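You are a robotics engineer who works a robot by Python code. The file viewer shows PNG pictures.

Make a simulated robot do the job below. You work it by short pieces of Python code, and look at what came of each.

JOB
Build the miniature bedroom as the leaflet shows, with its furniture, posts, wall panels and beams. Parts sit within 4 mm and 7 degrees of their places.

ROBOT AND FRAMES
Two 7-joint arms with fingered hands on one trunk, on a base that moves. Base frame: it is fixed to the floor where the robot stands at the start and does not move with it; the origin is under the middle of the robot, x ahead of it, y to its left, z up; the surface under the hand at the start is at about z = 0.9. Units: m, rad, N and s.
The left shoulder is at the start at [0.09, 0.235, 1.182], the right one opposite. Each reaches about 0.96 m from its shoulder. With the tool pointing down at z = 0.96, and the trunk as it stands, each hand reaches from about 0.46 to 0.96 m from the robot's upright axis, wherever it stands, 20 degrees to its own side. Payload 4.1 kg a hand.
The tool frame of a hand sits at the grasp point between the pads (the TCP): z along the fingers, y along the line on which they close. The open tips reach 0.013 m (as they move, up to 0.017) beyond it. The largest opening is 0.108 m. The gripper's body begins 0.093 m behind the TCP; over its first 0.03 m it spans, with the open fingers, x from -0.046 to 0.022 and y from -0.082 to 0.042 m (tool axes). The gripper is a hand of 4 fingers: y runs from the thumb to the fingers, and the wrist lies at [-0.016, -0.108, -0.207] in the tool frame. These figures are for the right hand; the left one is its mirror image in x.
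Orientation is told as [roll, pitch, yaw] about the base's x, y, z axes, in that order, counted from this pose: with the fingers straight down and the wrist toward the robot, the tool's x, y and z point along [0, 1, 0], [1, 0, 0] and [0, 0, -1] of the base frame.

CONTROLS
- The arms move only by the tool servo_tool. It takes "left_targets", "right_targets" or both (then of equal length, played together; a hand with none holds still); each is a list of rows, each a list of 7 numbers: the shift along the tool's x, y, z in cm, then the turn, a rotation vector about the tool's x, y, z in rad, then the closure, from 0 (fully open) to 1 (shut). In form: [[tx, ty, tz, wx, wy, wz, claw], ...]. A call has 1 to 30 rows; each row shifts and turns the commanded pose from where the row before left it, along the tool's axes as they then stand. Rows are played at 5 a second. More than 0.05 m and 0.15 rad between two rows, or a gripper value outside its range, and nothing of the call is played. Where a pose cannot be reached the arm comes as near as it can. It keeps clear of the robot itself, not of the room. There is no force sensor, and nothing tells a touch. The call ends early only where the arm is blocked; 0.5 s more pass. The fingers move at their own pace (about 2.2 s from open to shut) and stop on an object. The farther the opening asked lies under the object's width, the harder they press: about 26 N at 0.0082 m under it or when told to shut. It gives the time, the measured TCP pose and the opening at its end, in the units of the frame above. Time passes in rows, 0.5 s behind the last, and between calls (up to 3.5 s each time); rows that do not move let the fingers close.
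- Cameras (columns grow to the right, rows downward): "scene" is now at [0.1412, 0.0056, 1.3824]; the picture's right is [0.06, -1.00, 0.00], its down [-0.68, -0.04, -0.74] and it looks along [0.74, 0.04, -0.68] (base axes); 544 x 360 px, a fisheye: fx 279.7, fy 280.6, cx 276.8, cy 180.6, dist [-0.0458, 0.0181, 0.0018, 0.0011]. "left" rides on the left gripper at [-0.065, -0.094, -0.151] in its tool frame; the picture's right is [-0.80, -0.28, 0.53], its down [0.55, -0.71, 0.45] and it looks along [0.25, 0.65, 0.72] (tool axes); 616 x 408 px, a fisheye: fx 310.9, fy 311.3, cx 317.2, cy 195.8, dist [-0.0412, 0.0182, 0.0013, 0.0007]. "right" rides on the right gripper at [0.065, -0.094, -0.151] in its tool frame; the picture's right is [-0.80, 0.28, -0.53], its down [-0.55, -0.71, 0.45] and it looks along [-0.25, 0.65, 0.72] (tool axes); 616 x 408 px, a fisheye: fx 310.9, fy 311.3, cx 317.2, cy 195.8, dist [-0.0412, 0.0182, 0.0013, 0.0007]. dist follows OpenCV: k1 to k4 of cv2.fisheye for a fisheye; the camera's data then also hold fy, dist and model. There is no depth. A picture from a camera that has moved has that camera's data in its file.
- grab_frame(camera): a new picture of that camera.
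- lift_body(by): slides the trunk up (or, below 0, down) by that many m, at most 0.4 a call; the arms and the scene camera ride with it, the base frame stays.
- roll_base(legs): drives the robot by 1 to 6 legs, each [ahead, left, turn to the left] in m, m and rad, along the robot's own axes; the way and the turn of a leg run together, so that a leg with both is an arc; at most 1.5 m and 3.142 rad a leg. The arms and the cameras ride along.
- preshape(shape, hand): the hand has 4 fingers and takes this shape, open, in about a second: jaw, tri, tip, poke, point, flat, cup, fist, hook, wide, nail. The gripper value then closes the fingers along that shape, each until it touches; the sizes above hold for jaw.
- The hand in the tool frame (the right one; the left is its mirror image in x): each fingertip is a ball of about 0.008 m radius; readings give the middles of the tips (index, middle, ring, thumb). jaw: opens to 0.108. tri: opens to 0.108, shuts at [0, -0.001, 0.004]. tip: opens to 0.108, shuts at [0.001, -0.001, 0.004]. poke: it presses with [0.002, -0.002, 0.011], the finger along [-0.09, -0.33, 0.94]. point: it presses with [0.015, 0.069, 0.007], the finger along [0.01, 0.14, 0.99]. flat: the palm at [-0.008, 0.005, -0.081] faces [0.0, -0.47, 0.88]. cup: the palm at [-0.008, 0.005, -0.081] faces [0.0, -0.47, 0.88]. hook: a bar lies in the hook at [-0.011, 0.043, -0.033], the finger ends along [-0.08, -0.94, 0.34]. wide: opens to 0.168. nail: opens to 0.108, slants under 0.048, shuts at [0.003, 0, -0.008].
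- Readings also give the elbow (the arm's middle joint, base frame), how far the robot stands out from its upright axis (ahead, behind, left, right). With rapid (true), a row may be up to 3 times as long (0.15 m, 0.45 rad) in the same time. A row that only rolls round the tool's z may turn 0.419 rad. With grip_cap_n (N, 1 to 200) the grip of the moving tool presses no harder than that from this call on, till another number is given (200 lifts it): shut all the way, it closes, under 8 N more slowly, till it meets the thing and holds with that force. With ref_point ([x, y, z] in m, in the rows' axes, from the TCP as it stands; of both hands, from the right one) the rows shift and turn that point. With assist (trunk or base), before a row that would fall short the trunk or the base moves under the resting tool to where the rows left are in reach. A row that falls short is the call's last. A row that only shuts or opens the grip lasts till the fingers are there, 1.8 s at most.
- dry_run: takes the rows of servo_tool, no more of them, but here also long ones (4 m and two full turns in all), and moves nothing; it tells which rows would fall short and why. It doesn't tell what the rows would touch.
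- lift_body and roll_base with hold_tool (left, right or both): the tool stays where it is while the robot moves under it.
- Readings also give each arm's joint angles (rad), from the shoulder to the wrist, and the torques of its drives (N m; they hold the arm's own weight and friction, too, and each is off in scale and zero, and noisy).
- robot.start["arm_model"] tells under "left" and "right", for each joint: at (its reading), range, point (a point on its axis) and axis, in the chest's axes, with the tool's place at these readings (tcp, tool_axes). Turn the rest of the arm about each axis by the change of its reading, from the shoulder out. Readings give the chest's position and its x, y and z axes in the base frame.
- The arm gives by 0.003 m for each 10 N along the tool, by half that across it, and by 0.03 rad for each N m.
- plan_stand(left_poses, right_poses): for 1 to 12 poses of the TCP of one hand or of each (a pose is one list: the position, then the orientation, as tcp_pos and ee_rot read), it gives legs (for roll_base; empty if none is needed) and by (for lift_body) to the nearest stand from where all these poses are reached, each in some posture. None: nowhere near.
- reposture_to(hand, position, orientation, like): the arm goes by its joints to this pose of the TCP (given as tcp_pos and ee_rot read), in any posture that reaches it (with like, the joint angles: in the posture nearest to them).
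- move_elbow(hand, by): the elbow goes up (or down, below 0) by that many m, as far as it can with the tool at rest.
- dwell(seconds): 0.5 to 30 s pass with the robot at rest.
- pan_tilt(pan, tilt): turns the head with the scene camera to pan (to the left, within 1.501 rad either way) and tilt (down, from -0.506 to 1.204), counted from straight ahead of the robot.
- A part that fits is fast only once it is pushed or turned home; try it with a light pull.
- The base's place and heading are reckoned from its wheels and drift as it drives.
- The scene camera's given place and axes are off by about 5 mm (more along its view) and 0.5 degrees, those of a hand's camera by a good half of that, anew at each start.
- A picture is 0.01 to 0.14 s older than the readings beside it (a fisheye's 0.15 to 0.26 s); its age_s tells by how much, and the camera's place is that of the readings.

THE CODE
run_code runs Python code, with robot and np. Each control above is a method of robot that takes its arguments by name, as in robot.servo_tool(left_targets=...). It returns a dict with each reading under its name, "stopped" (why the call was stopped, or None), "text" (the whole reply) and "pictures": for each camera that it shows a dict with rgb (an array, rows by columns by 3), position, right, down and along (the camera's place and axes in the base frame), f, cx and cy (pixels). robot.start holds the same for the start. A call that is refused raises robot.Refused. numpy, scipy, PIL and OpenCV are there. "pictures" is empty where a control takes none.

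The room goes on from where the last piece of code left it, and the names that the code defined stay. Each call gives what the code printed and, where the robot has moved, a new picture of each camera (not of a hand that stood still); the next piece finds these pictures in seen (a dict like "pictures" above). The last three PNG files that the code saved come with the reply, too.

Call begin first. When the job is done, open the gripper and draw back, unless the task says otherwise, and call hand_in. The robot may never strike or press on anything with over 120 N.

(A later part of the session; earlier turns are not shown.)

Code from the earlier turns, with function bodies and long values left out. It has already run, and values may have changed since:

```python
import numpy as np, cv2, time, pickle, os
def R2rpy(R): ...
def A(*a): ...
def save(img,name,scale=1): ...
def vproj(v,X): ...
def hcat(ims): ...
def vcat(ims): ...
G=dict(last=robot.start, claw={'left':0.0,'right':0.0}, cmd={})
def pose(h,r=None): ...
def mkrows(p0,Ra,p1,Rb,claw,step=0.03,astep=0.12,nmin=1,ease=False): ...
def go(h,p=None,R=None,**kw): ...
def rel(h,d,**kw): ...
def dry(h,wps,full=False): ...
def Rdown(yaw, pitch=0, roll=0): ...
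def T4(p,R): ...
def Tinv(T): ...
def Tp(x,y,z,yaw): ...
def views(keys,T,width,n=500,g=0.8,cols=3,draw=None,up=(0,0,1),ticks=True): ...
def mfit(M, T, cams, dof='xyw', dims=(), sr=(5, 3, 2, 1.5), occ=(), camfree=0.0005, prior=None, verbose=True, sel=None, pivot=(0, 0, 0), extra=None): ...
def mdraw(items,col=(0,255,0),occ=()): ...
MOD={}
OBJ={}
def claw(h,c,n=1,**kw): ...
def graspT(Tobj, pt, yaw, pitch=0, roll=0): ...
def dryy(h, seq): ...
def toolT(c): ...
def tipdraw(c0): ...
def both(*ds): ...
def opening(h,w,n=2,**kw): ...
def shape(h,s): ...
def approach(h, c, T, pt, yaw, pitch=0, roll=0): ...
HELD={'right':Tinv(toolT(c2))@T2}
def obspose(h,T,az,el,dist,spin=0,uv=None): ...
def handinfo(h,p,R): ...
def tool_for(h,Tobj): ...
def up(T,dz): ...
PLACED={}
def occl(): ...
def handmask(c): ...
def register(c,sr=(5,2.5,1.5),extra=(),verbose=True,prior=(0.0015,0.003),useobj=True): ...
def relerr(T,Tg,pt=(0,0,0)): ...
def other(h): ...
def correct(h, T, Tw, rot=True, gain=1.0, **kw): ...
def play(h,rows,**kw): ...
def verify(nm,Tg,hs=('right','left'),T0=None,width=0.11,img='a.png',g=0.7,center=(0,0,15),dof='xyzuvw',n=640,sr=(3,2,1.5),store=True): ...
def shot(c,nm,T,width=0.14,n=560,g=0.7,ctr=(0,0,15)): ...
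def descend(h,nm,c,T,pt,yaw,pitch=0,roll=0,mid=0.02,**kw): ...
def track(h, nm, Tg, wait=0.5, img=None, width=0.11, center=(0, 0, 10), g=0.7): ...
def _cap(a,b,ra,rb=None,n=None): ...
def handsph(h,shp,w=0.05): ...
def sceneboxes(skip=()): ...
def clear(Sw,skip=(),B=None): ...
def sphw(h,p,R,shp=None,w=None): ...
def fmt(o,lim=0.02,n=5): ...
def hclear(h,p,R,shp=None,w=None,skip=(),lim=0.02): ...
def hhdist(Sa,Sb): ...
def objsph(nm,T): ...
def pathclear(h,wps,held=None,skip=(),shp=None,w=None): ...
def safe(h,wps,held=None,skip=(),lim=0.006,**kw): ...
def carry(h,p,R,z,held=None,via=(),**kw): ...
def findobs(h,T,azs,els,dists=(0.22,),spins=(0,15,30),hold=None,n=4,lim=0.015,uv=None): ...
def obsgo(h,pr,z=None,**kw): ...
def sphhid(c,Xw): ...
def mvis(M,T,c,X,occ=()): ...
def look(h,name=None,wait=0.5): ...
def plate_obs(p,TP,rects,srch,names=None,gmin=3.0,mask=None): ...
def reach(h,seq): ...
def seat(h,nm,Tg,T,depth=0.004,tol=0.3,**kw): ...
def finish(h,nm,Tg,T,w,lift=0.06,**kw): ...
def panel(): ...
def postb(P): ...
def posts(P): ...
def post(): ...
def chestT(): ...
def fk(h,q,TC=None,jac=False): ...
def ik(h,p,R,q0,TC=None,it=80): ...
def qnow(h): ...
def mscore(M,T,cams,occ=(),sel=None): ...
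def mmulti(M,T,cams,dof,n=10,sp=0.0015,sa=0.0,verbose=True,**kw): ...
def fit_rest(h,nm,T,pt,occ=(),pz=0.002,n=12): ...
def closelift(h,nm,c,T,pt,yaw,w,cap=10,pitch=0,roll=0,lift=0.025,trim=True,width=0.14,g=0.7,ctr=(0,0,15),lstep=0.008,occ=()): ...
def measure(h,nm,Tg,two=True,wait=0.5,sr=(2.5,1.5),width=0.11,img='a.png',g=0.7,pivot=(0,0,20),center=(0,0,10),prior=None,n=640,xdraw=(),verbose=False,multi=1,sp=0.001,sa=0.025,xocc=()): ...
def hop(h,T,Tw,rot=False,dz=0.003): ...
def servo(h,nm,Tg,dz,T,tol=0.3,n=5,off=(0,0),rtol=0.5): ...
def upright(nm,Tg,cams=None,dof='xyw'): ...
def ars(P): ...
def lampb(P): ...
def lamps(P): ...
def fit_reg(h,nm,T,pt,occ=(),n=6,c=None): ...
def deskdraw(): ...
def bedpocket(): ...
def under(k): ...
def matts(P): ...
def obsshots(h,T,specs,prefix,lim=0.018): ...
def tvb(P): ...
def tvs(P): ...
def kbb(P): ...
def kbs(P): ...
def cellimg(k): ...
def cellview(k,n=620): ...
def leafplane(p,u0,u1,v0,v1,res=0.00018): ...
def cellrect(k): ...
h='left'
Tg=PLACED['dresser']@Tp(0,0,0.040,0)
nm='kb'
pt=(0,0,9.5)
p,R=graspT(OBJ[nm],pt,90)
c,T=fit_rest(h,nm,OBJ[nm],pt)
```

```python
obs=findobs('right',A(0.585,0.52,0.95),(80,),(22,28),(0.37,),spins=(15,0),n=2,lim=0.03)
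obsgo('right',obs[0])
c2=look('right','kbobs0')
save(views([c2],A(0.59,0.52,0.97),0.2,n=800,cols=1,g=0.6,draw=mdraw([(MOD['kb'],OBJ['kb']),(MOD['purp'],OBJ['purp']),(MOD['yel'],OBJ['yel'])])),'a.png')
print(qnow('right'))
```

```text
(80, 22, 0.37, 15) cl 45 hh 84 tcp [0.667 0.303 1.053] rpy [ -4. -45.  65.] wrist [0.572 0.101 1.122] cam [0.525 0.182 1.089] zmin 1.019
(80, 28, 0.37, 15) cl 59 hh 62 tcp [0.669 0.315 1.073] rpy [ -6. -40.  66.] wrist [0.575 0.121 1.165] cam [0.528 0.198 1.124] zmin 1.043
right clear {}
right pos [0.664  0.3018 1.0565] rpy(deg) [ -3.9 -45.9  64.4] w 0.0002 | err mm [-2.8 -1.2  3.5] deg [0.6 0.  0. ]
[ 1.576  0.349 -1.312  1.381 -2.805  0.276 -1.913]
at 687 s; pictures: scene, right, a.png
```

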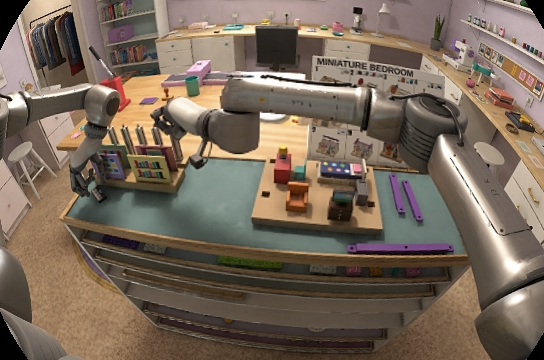

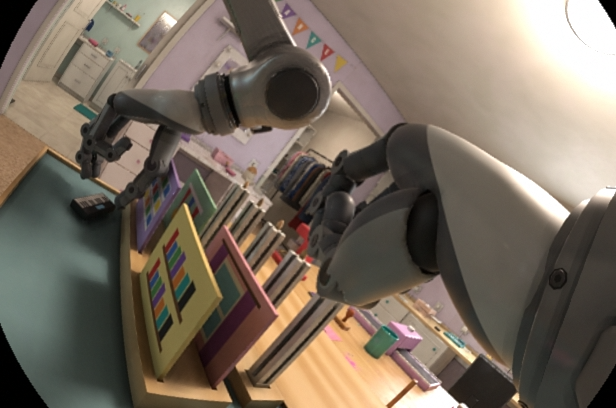

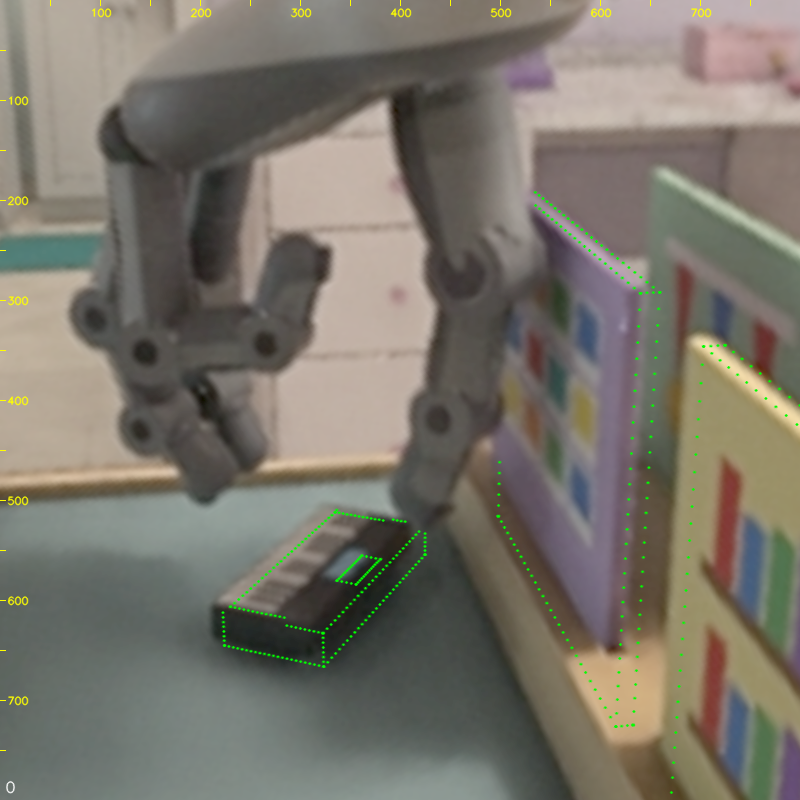

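```python
pt=(-6,0,9.5)
p,R=graspT(OBJ[nm],pt,90)
safe(h,[(p+[0,0,0.03],R),(p+[0,0,0.014],R,0.008)])
def tipsw(hh): 
    pp,RR=pose(hh); return pp+np.array(G['last'][hh+'_fingertips'])@RR.T
def balls(X,r=0.008,col=(0,255,255)):
    def d(im,v):
        for x in X:
            q=vproj(v,x); cv2.circle(im,(int(q[0]*16),int(q[1]*16)),int(16*r*v['F']/np.linalg.norm(x-v['p']['position'])),col,1,cv2.LINE_AA,4)
    return d
c2=look('right'); 
T2=mmulti(MOD['kb'],OBJ['kb'],[c2],'xz',n=6,camfree=0,prior=[0.004]*3+[0.02]*3)
c1=look('left')
save(hcat([views([c2],A(0.58,0.52,0.95),0.14,n=700,cols=1,g=0.6,draw=both(mdraw([(MOD['kb'],T2)]),balls(tipsw('left')))),shot(c1,nm,OBJ[nm],0.12,n=700)]),'a.png')
```

```text
left clear {'kb': 10.6, 'purp': 10.8, 'mat': 14.8, 'rack': 15.7}
left pos [0.5702 0.5263 0.9339] rpy(deg) [  0.4  -0.1 145.6] w 0.0409 | err mm [ 0.2 -0.4 -1. ] deg [-0.3  0.3 -0.3]
multi [47, 47, 38, 38, 38, 38] [570.3 531.6 909.6] [ 0.   0.  55.9]
at 689 s; pictures: scene, left, a.png
```

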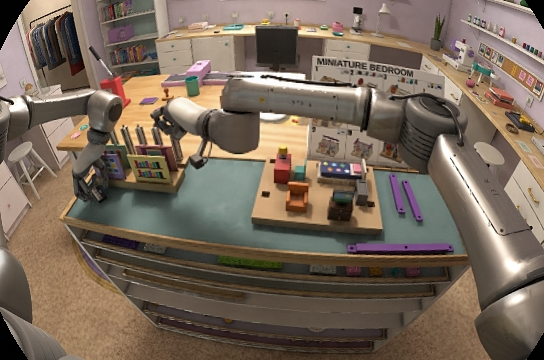

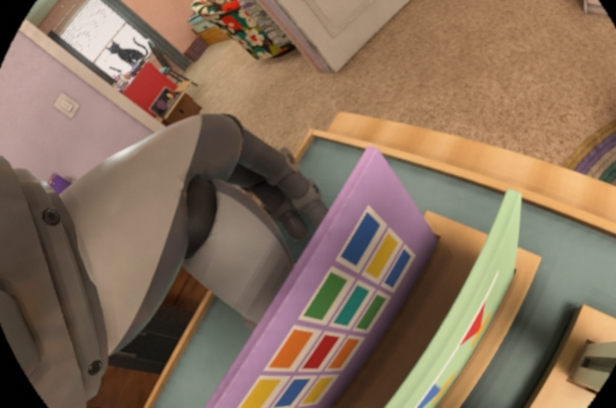

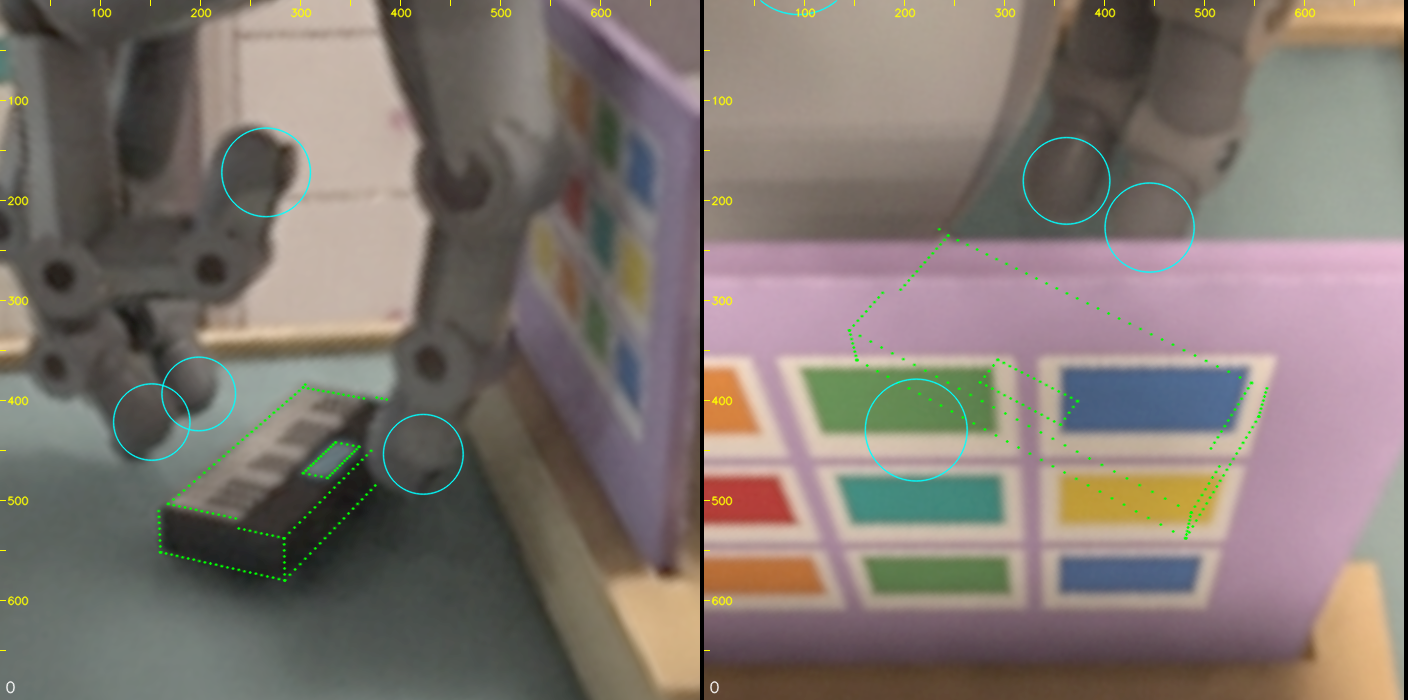

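```python
go(h,p+[0,0,0.001],R,step=0.006)
opening(h,0.034,1)
r=claw(h,1.0,3,grip_cap_n=10); print('width',r['left_gripper_width'],r['left_fingertips'])
c2=look('right'); i1=views([c2],A(0.58,0.52,0.94),0.12,n=700,cols=1,g=0.6,draw=both(mdraw([(MOD['kb'],T2)]),balls(tipsw('left'))))
HELD[h]=Tinv(T4(*pose(h)))@OBJ[nm]
rel(h,[-0.002,0,0.02],step=0.006)
c2=look('right'); i2=views([c2],A(0.58,0.52,0.94),0.12,n=700,cols=1,g=0.6,draw=both(mdraw([(MOD['kb'],Tp(-0.002,0,0.02,0)@T2)]),balls(tipsw('left'))))
save(hcat([i1,i2]),'a.png')
```

```text
left pos [0.5705 0.5276 0.9226] rpy(deg) [  0.4  -0.1 145.6] w 0.0409 | err mm [0.5 0.9 0.7] deg [-0.3  0.3 -0.3]
width 0.0244 [[-0.0089, 0.0192, 0.0044], [0.0099, 0.018, 0.004], [0.0273, -0.0072, -0.0682], [0.0009, -0.0208, 0.0022]]
left pos [0.5682 0.5271 0.9414] rpy(deg) [  0.4  -0.1 145.6] w 0.0245 | err mm [ 0.2  0.4 -0.5] deg [-0.3  0.3 -0.3]
at 696 s; pictures: scene, left, a.png
```

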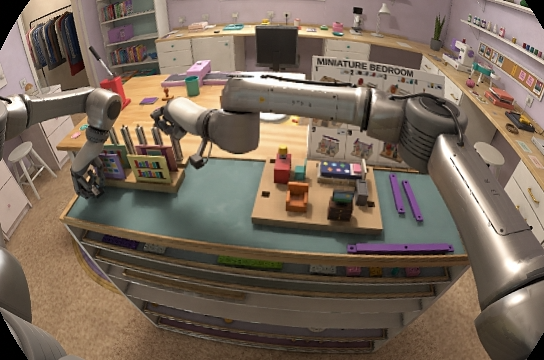

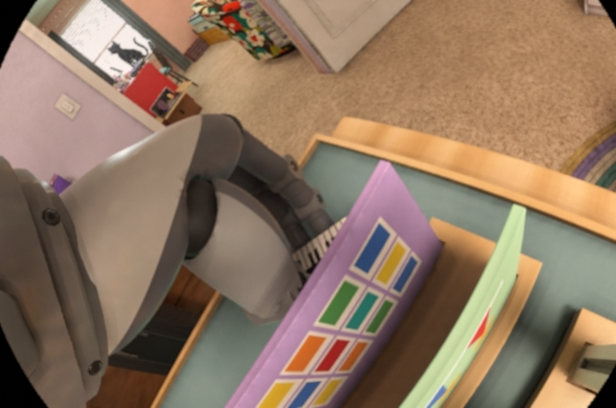

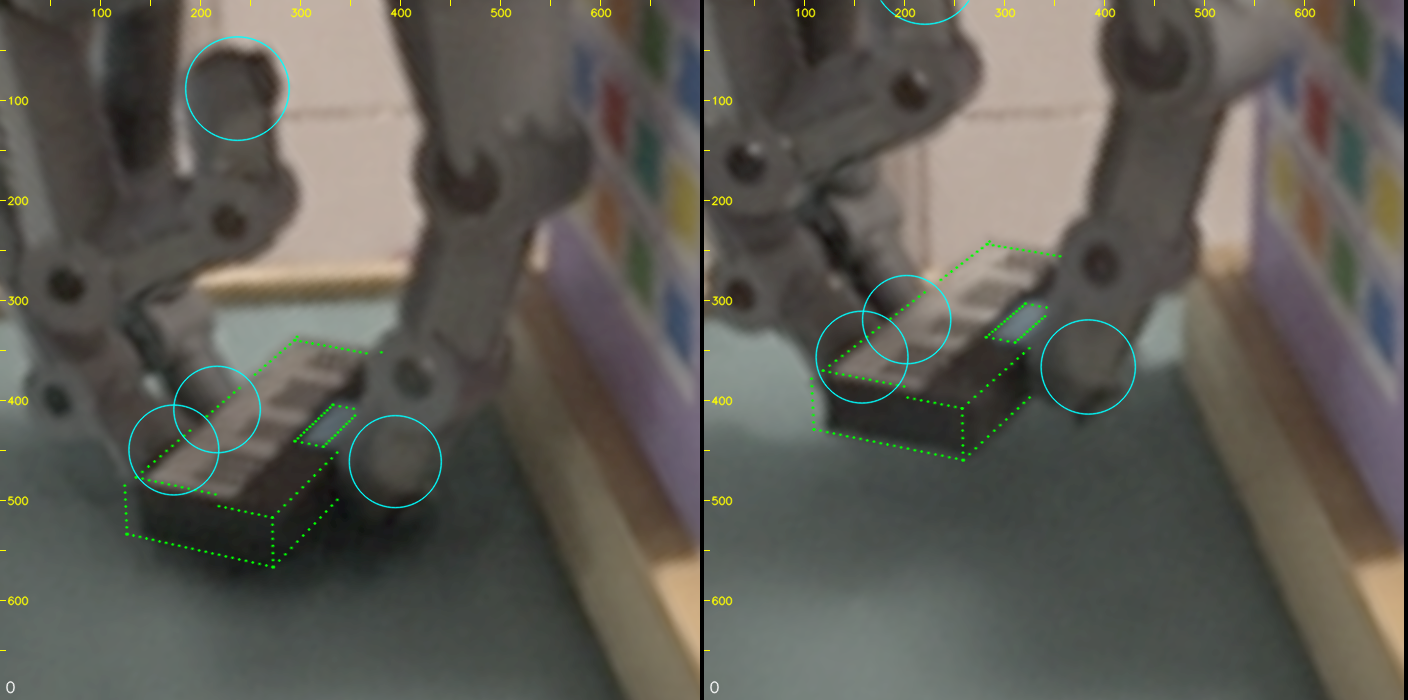

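```python
p0,Ra=G['cmd'][h]
safe(h,[(p0+[-0.03,0,0.05],None,0.015),(A(0.52,0.50,1.115),None),(A(0.52,0.40,1.115),Rdown(135))],held=nm,step=0.025,astep=0.1)
c1=look(h); c1['mask']=handmask(c1); c2=look('right')
T=toolT(c1)@HELD[h]
save(views([c1,c2],T[:3,3],0.11,n=700,cols=2,g=0.55,draw=mdraw([(MOD['kb'],T)])),'a.png')
```

```text
left clear {'purp': 19.6}
left pos [0.5189 0.402  1.1144] rpy(deg) [  0.3  -0.1 134.8] w 0.0239 | err mm [-1.1  2.  -0.6] deg [-0.1  0.3 -0.2]
at 700 s; pictures: scene, left, a.png
```

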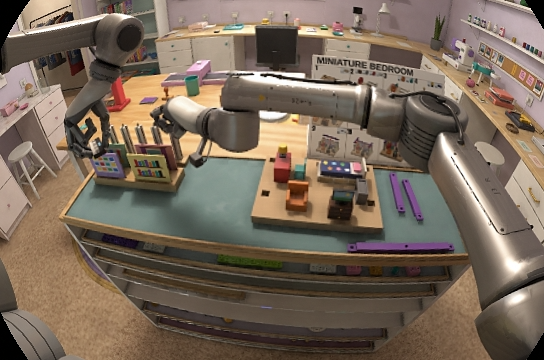

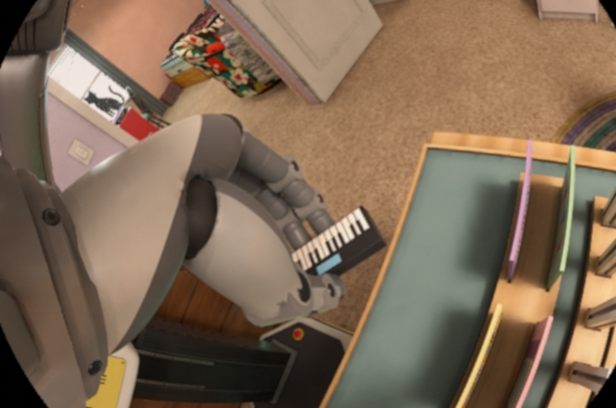

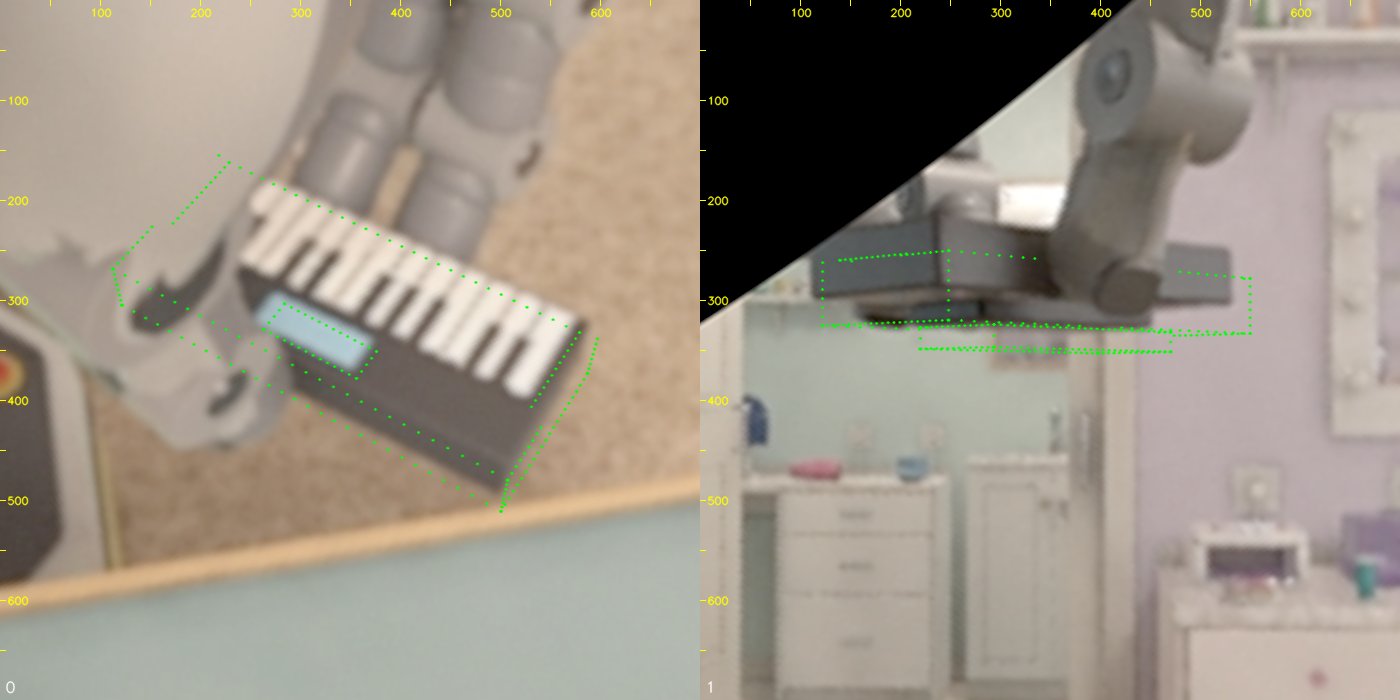

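```python
KB=[]
for yaw in (105,160):
    safe(h,[(A(0.555,0.40,1.108),Rdown(yaw))],held=nm,step=0.025,astep=0.1)
    c1=look(h); c1['mask']=handmask(c1); c2=look('right'); KB.append((c1,c2))
M=MOD['kb']; M['P']['z0']=4.0; M['P']['z1']=13.0
ims=[]
for c1,c2 in KB:
    T=toolT(c1)@HELD[h]
    T1=mmulti(M,T,[c1],'xyzuvw',n=10,sp=0.0015,sa=0.02,camfree=0,prior=[0.002]*3+[0.03]*3,pivot=(-6,0,9))
    Hk=Tinv(toolT(c1))@T1
    T2=mmulti(M,T1,[c2],'xyzuvw',n=20,sp=0.003,camfree=0,prior=[0.005]*3+[0.03]*3,pivot=(-6,0,9))
    T2=mfit(M,T2,[c2],'xyzuvw',dims=('fa','fb','fy','z0'),camfree=0,prior=[0.002]*3+[0.03]*3,sr=(2,1.5))
    ims.append(hcat([views([c1],T1[:3,3],0.1,n=600,cols=1,g=0.55,draw=mdraw([(M,T1)])),views([c2],T2[:3,3],0.1,n=600,cols=1,g=0.55,draw=mdraw([(M,T2)]))]))
save(vcat(ims),'a.png')
```

```text
left clear {}
left pos [0.5566 0.4008 1.1087] rpy(deg) [  0.5   0.1 105. ] w 0.0248 | err mm [1.6 0.8 0.7] deg [-0.2  0.4 -0. ]
left clear {}
left pos [0.5547 0.3999 1.1085] rpy(deg) [  0.2   0.  159.7] w 0.0240 | err mm [-0.3 -0.1  0.5] deg [-0.2  0.1 -0.3]
multi [70, 69, 69, 69, 68, 66, 47, 46, 45, 34] [ 560.6  399.9 1095.3] [-2.4 -0.9 16.7]
multi [117, 115, 113, 105, 104, 102, 100, 99, 98, 95, 95, 79, 72, 62, 61, 57, 57, 45, 45, 39] [ 557.7  402.  1096.1] [ 0.1 -0.6 16.6]
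fit [ 557.7  401.8 1096.1] [ 0.3 -0.7 16.7] sd {'x': 0.23, 'y': 1.05, 'z': 0.06, 'u': 0.32, 'v': 0.14, 'w': 0.63} {'fa': '40.01(0.90)', 'fb': '15.34(3.15)', 'fy': '0.05(1.60)', 'z0': '3.89(0.10)'} n/med [(170, 0.19)]
multi [59, 58, 58, 57, 41, 41, 41, 23, 23, 11] [ 558.1  404.2 1094.6] [-0.8 -0.2 71.5]
multi [104, 103, 102, 99, 99, 98, 97, 92, 92, 90, 89, 89, 89, 88, 78, 52, 41, 40, 37, 28] [ 553.8  398.  1095.4] [-0.3 -0.4 71. ]
fit [ 553.1  396.2 1095.4] [-0.7 -0.6 71.5] sd {'x': 0.61, 'y': 1.41, 'z': 0.06, 'u': 0.21, 'v': 0.33, 'w': 0.86} {'fa': '39.55(4.07)', 'fb': '15.11(0.64)', 'fy': '-0.63(0.60)', 'z0': '3.65(0.11)'} n/med [(163, 0.2)]
at 707 s; pictures: scene, left, a.png
```

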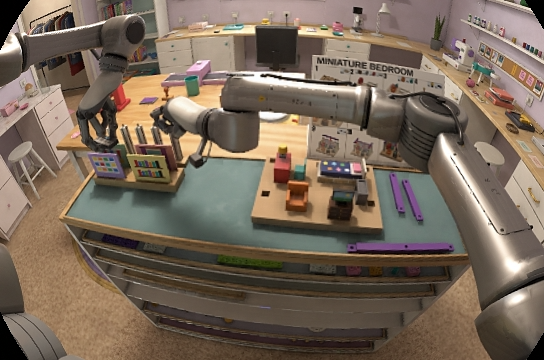

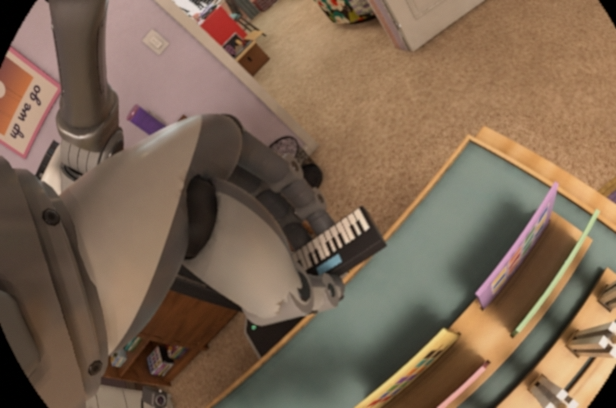

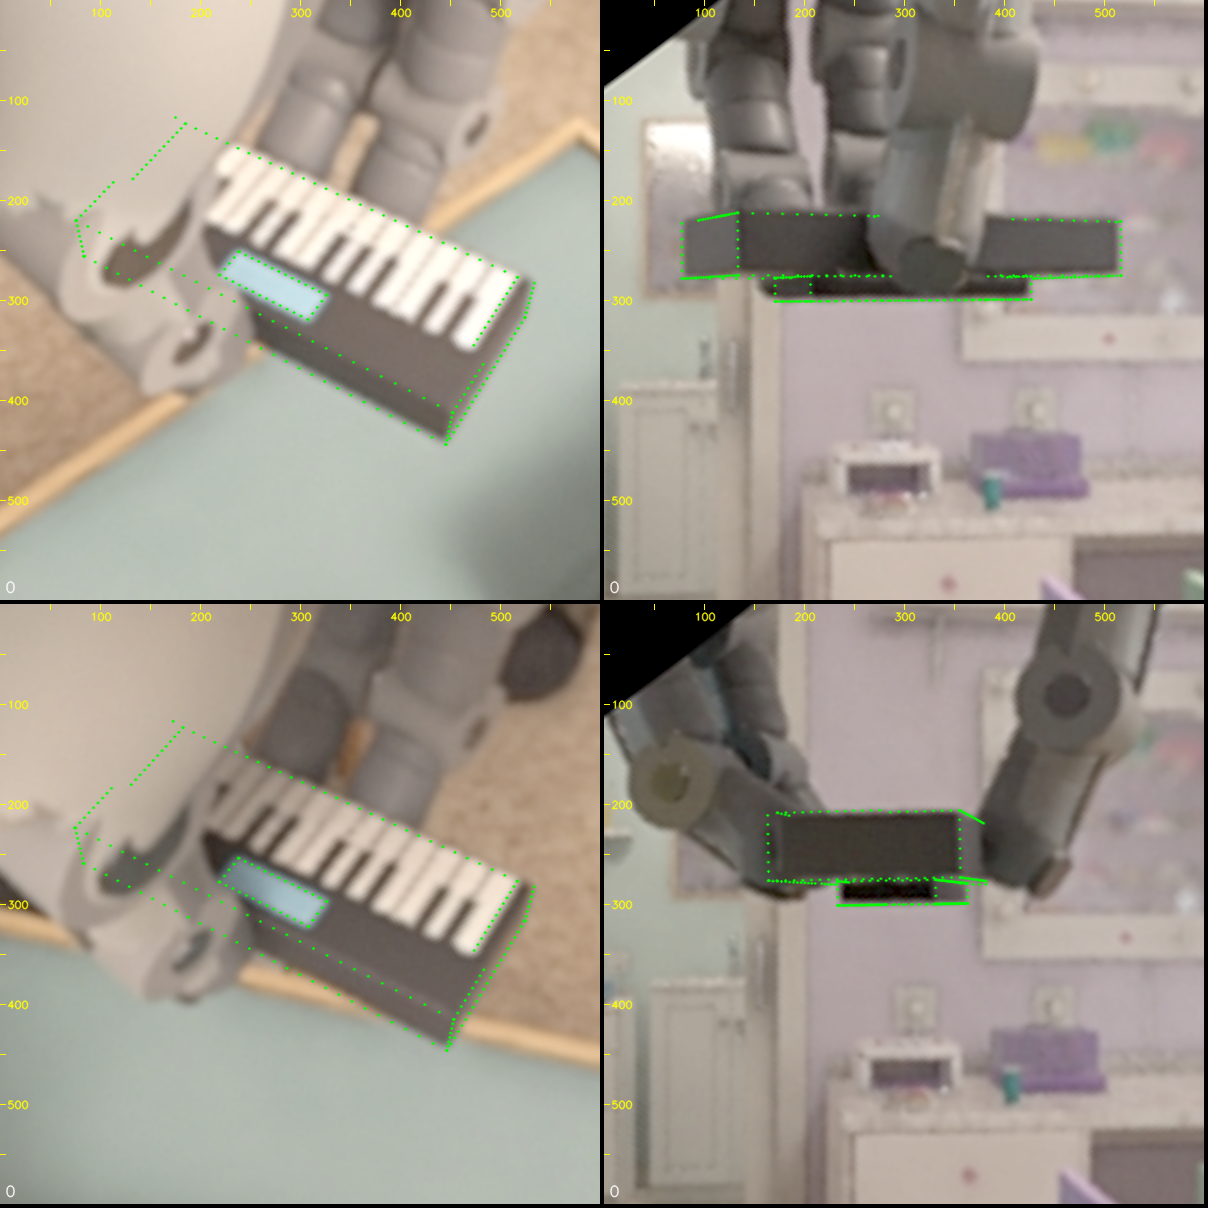

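```python
M['P'].update(fa=40,fb=16,fy=0,z0=3.9,z1=13.0); HELD[h]=Hk
print(MOD['stand']['P'])
Tg=PLACED['stand']@Tp(0,0,0.035,0)
p,R=tool_for(h,up(Tg,0.018)); print(np.degrees(R2rpy(R)))
print('at goal',hclear(h,*tool_for(h,Tg),'tri',0.025,skip=('kb',)),hclear(h,*tool_for(h,Tg),'tri',0.038,skip=('kb',)))
safe('right',[(A(0.62,0.15,1.12),Rdown(45,-35)),(A(0.58,-0.2,1.12),Rdown(20,-30)),(A(0.56,-0.50,1.09),Rdown(-30,-10))],step=0.03,astep=0.1)
print(qnow('right'))
carry(h,p,R,1.08,held=nm,via=[(A(0.55,0.2,1.10),Rdown(110))])
obs=findobs('right',Tg[:3,3]+[0,0,0.005],(25,15,40),(32,22),(0.21,),spins=(0,15,30),n=4)
```

```text
{'a': 50, 'b': 24, 'h': 39, 'rx': 0, 'ry': 0, 'ra': 41.4, 'rb': 17.4}
[ 0.4664 -0.9675 83.8282]
at goal {'stand': 2.4} {'stand': 7.9}
right clear {}
right pos [ 0.558  -0.4999  1.0857] rpy(deg) [  0.7  -9.9 -30. ] w 0.0002 | err mm [-2.   0.1 -4.3] deg [ 0.6 -0.3  0.1]
[ 1.335  1.854 -1.187  1.953 -1.951  1.136 -2.032]
left clear {'held-bed': 8.0, 'held-stand': 14.0, 'stand': 17.9}
left hand would fall short: row 8 (row 8: the arm would meet the robot's body; short by 0.02 m and 0.017 rad; another posture of the arm reaches the last pose; with assist the robot looks for a place from which the rows are in reach)
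left fingertips at the last pose, as now bent (base frame): [[0.605, -0.15, 0.992], [0.586, -0.149, 0.992], [0.566, -0.17, 1.066], [0.589, -0.188, 0.992]]
Traceback (most recent call last):
  File "code138", line 9, in <module>
    carry(h,p,R,1.08,held=nm,via=[(A(0.55,0.2,1.10),Rdown(110))])
    ~~~~~^^^^^^^^^^^^^^^^^^^^^^^^^^^^^^^^^^^^^^^^^^^^^^^^^^^^^^^^
RuntimeError: reach
at 714 s; pictures: scene, right
```

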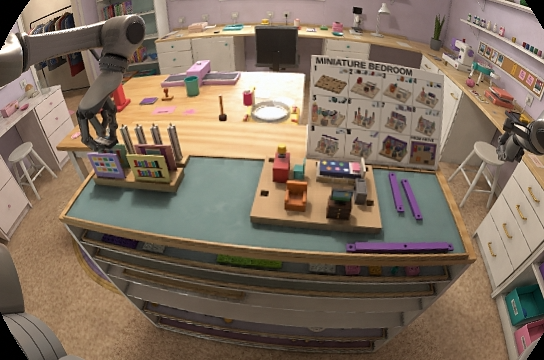

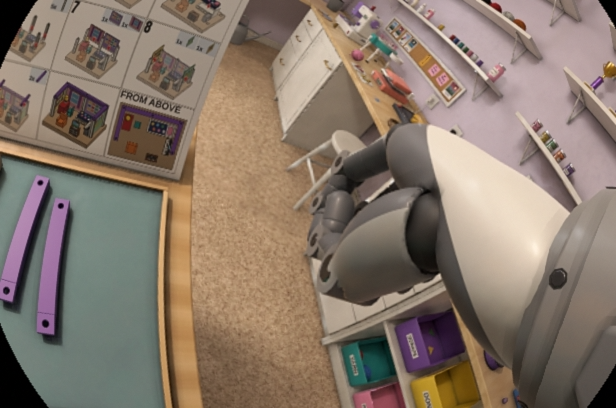

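```python
def tryp(h,wps,held=None,skip=()):
    o=pathclear(h,wps,held,skip); p0,Ra=G['cmd'][h]; rows=[]
    for w in wps:
        p1=np.array(w[0],float) if w[0] is not None else p0; Rb=w[1] if w[1] is not None else Ra
        rows+=mkrows(p0,Ra,p1,Rb,G['claw'][h],0.1,0.4); p0,Ra=p1,Rb
    t=robot.dry_run(**{h+'_targets':rows[:30]})['text'].split('\n')[0]
    print(fmt(o,0.03),len(rows),t[:260]); return t.startswith('every')
print(qnow(h),G['last']['left_elbow'])
for z in (1.06,1.04):
  for xm in (0.52,0.58):
    tryp(h,[(A(xm,0.22,z),Rdown(110)),(A(p[0],p[1],z),R),(p,R),tool_for(h,Tg)],nm)
```

```text
[ 1.998  1.169 -2.129  1.26  -1.021  2.011 -0.119] [0.3392, 0.4651, 1.3746]
{'held-stand': -4.0, 'stand': 2.5, 'held-bed': 5.5, 'held-matt': 10.6, 'held-dresser': 18.6} 9 left hand would fall short: row 7 (row 7: the arm would meet the robot's body; short by 0.024 m and 0.035 rad; another posture of the arm reaches the last pose; with assist the robot looks for a place from which the rows are in reach)
{'held-stand': -4.0, 'stand': 2.5, 'held-bed': 5.5, 'held-matt': 10.6, 'held-dresser': 18.6} 9 left hand would fall short: row 7 (row 7: the arm would meet the robot's body; short by 0.024 m and 0.035 rad; another posture of the arm reaches the last pose; with assist the robot looks for a place from which the rows are in reach)
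{'held-stand': -4.0, 'stand': 2.5, 'held-bed': 5.5, 'held-matt': 10.6, 'held-dresser': 18.6} 9 left hand would fall short: row 7 (row 7: the arm would meet the robot's body; short by 0.012 m and 0.017 rad; another posture of the arm reaches the last pose; with assist the robot looks for a place from which the rows are in reach)
{'held-stand': -4.0, 'stand': 2.5, 'held-bed': 5.5, 'held-matt': 10.6, 'held-dresser': 18.6} 9 left hand would fall short: row 7 (row 7: the arm would meet the robot's body; short by 0.012 m and 0.017 rad; another posture of the arm reaches the last pose; with assist the robot looks for a place from which the rows are in reach)
at 714 s; pictures: scene
```

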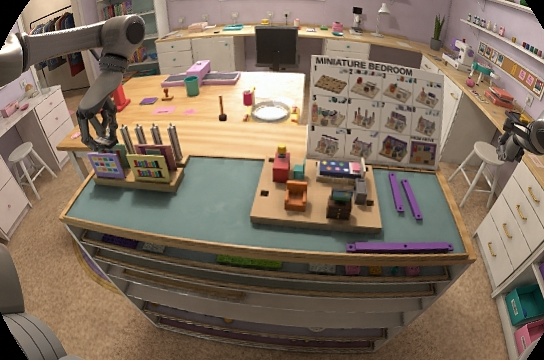

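```python
safe(h,[(A(0.55,0.22,1.06),Rdown(100)),(A(0.56,0.05,1.045),Rdown(86))],held=nm,step=0.025,astep=0.1)
print(qnow(h),G['last']['left_elbow'],G['last']['chest position'])
for z in (1.04,1.02,1.01):
    tryp(h,[(A(0.57,-0.03,1.04),R),(A(0.60,-0.08,z),R),(A(p[0],p[1],z),R),(p,R),tool_for(h,Tg)],nm)
print(dry(h,[(p,R)]))
```

```text
left clear {}
left pos [0.5587 0.0491 1.0439] rpy(deg) [ 0.1  0.3 86.4] w 0.0242 | err mm [-1.3 -0.9 -1.1] deg [-0.3  0.1  0.4]
[ 2.053  0.536 -1.857  1.475 -1.265  1.759 -0.492] [0.4311, 0.2375, 1.3763] [0.0032, -0.0019, 1.1689]
{'held-stand': -4.0, 'stand': 2.1, 'held-bed': 5.5, 'held-matt': 10.6, 'held-dresser': 18.6} 5 left hand would fall short: row 3 (row 3: the arm would meet the robot's body; short by 0.01 m and 0.0 rad; another posture of the arm reaches the last pose; with assist the robot looks for a place from which the rows are in reach)
{'held-stand': -4.0, 'stand': 2.1, 'held-bed': 5.5, 'held-matt': 10.6, 'held-dresser': 18.6} 5 every row is in reach
{'held-stand': -4.0, 'stand': 2.1, 'held-bed': 5.5, 'held-matt': 10.6, 'held-tv': 18.0} 5 every row is in reach
every row is in reach
left fingertips at the last pose, as now bent (base frame): [[0.605, -0.15, 0.991], [0.586, -0.149, 0.992], [0.566, -0.17, 1.066], [0.59, -0.188, 0.992]]
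at 718 s; pictures: scene, left
```

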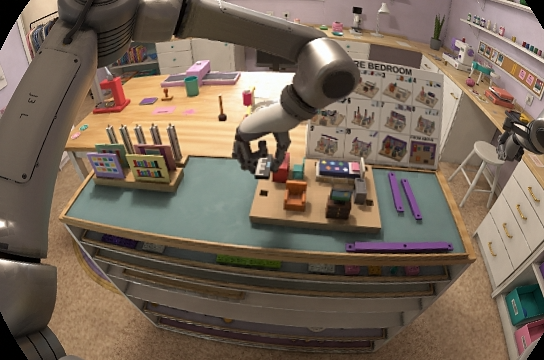

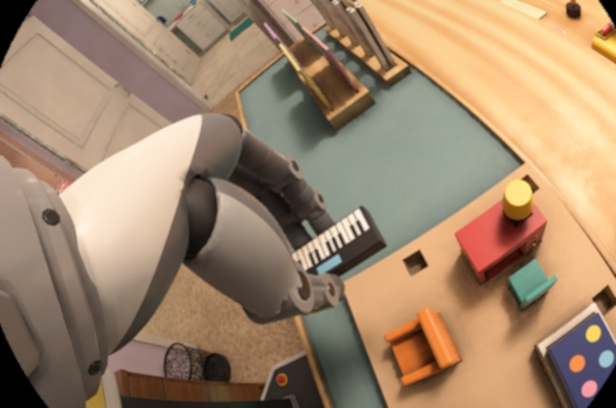

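```python
safe(h,[(A(0.575,-0.03,1.035),R),(A(0.603,-0.08,1.022),R),(A(p[0],p[1],1.018),R,0.012),(p,R,0.008)],held=nm,step=0.02)
print(qnow(h))
obs=findobs('right',Tg[:3,3]+[0,0,0.005],(25,15,40),(32,22),(0.21,),spins=(0,15,30),n=4)
```

```text
left clear {'held-bed': 8.0, 'held-stand': 14.0, 'stand': 17.7}
left pos [ 0.595  -0.1687  0.9949] rpy(deg) [ 0.6 -0.9 84.1] w 0.0246 | err mm [ 1.4 -1.1 -0.6] deg [-0.1  0.1  0.2]
[ 1.995 -0.152 -1.918  0.517 -1.201  1.897 -0.796]
(25, 32, 0.21, 0) cl 76 hh 30 tcp [ 0.594 -0.302  0.993] rpy [  7. -31.  -4.] wrist [ 0.394 -0.328  1.112] cam [ 0.436 -0.243  1.08 ] zmin 0.968
(25, 22, 0.21, 0) cl 61 hh 53 tcp [ 0.591 -0.303  0.983] rpy [ 13. -40.  -8.] wrist [ 0.375 -0.337  1.066] cam [ 0.421 -0.25   1.047] zmin 0.946
(15, 32, 0.21, 0) cl 76 hh 32 tcp [ 0.571 -0.299  0.993] rpy [  7. -31. -14.] wrist [ 0.369 -0.29   1.112] cam [ 0.425 -0.214  1.08 ] zmin 0.968
(15, 22, 0.21, 0) cl 61 hh 52 tcp [ 0.567 -0.3    0.983] rpy [ 13. -40. -18.] wrist [ 0.349 -0.295  1.066] cam [ 0.409 -0.219  1.047] zmin 0.946
at 723 s; pictures: scene, left
```

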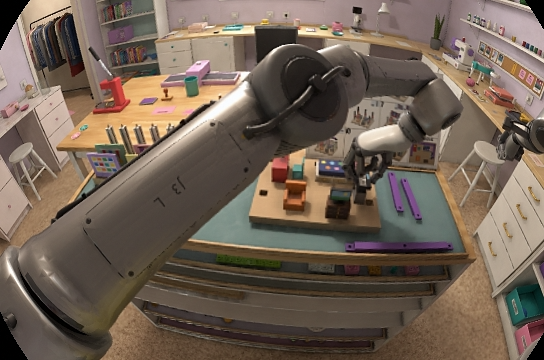

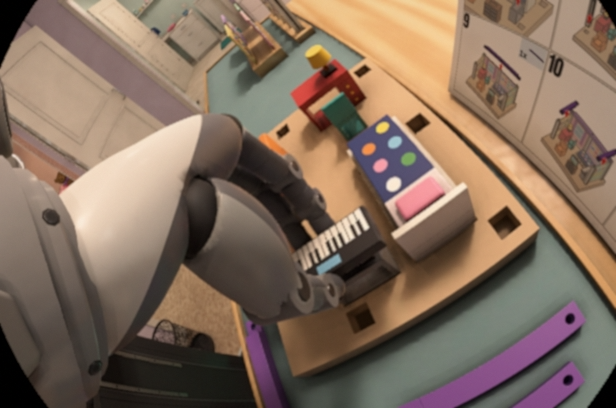

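```python
po,Ro=obs[1]
safe('right',[(A(0.57,-0.44,1.01),Ro),(po,Ro)],lim=0.02,step=0.025,astep=0.1)
T=measure(h,nm,Tg,multi=8,width=0.11,center=(0,0,0),pivot=(-6,0,9),xdraw=under('stand'),g=0.55)
print(qnow('right'))
```

```text
right clear {}
right pos [ 0.5892 -0.3054  0.9801] rpy(deg) [ 13.5 -39.8  -8.1] w 0.0002 | err mm [-1.6 -2.3 -2.7] deg [ 0.4 -0.2 -0.1]
multi [124, 124, 123, 123, 118, 112, 71, 47] [ 597.  -170.1  982.4] [-1.3  1.5 -4.2]
kb vs goal [-0.1  -1.94 18.68 -1.32  1.45  0.08] | slip [ 0.2 -1.1  1.1 -1.2  1.4 -0.1]
[ 0.089  0.815  0.134  2.307 -2.698  0.981 -2.45 ]
at 729 s; pictures: scene, right, a.png
```

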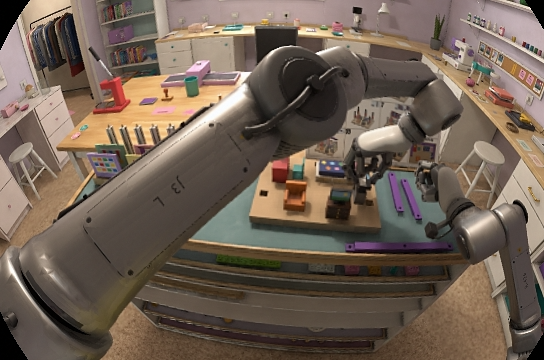

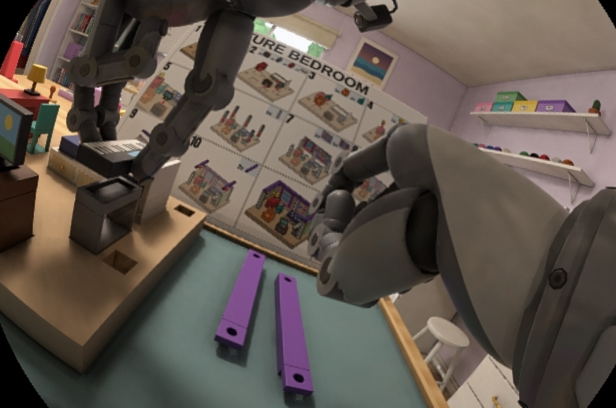

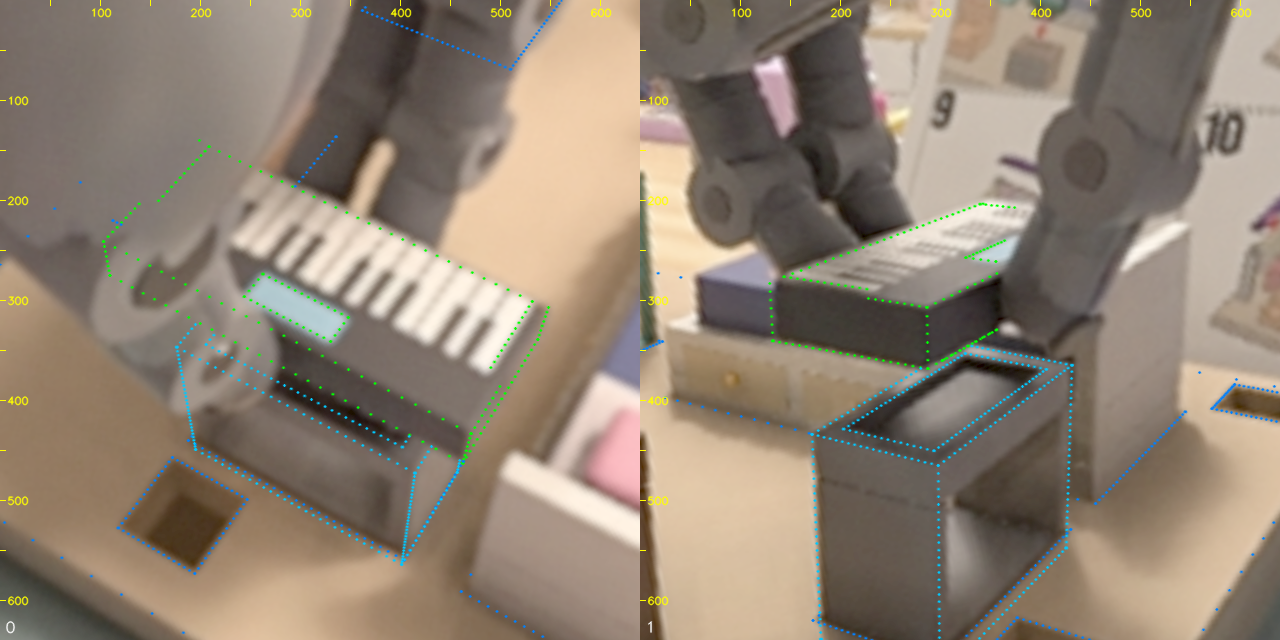

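```python
print(G['last']['right_elbow'])
T=seat(h,nm,Tg,T,depth=0.004,multi=3,width=0.11,center=(0,0,0),pivot=(-6,0,9),xdraw=under('stand'),g=0.55)
```

```text
[0.1316, -0.5225, 0.9115]
multi [116, 115, 114] [ 597.5 -168.6  974.6] [-0.4 -0.5 -4.8]
kb vs goal [ 0.25 -0.47 10.9  -0.41 -0.51 -0.54] | slip [ 0.2 -0.6  0.5 -0.6 -0.7 -0.4]
kb tracked [-0.83  0.47  6.42  0.06  0.11 -0.04]
kb tracked [ 0.69  0.02  6.23  0.05  0.07 -0.06]
kb tracked [-0.12  0.18  6.39  0.07  0.1  -0.04]
multi [114, 114, 114] [ 596.9 -166.6  965.5] [-0.   0.8 -4. ]
kb vs goal [-0.51  1.51  1.83  0.01  0.79  0.29] | slip [-0.2  0.2 -0.  -0.   0.6  0.3]
at 737 s; pictures: scene, left, a.png
```

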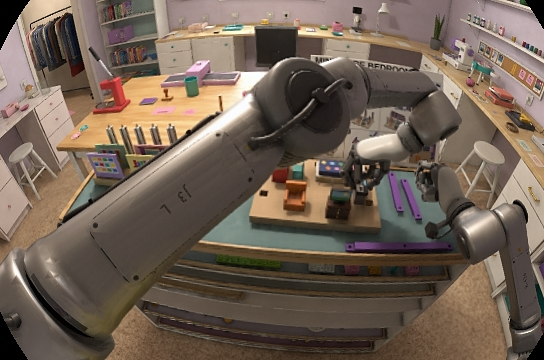

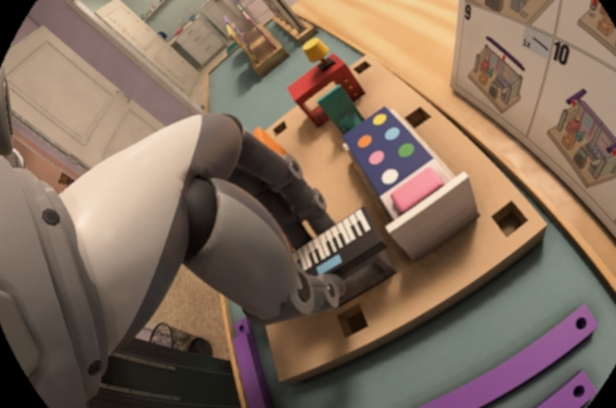

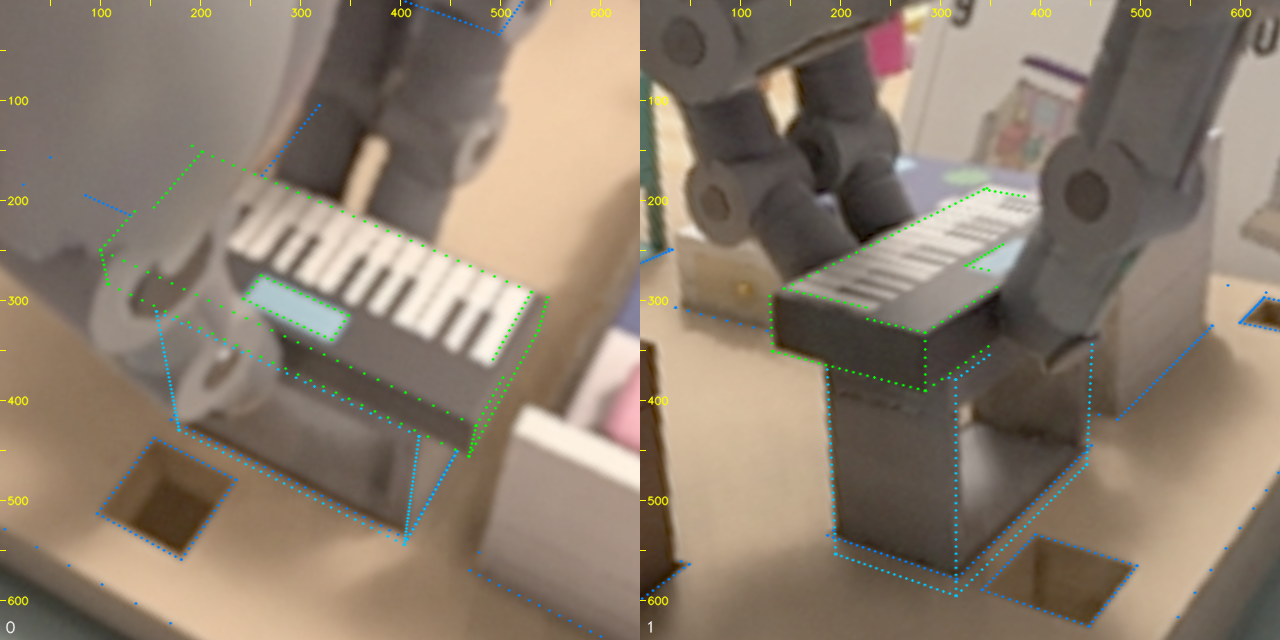

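```python
correct(h,T,up(Tg,0.0006)@Tp(-0.0002,0.0002,0,0),rot=False,step=0.002)
T=measure(h,nm,Tg,multi=3,width=0.11,center=(0,0,0),pivot=(-6,0,9),xdraw=under('stand'),g=0.55)
```

```text
multi [122, 120, 120] [ 596.9 -168.1  964.5] [-0.4  1.3 -3.9]
kb vs goal [-0.38  0.04  0.79 -0.39  1.27  0.37] | slip [-0.2  0.2  0.  -0.4  0.5  0.1]
at 738 s; pictures: scene, a.png
```

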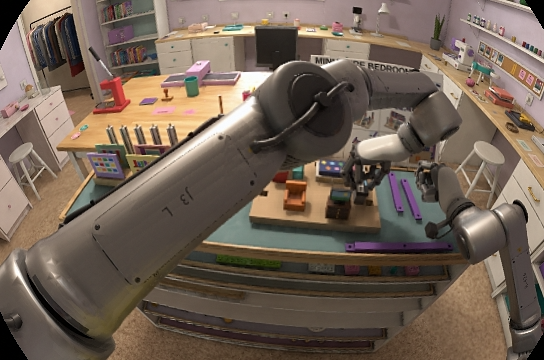

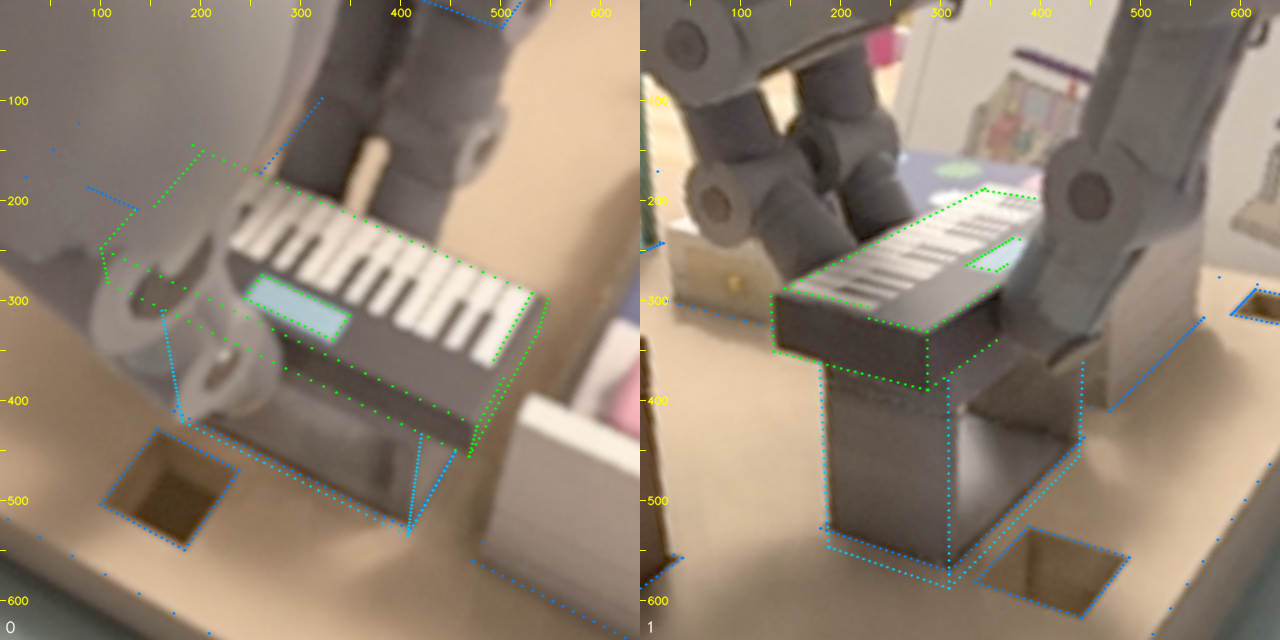

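```python
opening(h,0.038,2); rel(h,[0,0,0.035],step=0.01,quiet=True)
verify(nm,Tg,T0=Tg,width=0.11,center=(0,0,0),g=0.55)
upright(nm,Tg)
```

```text
kb final vs goal [ 0.2  -0.31  0.87 -1.87  0.26 -0.67]
kb upright [ 0.29  0.76  0.    0.    0.   -1.48]
at 741 s; pictures: scene, left, a.png
```

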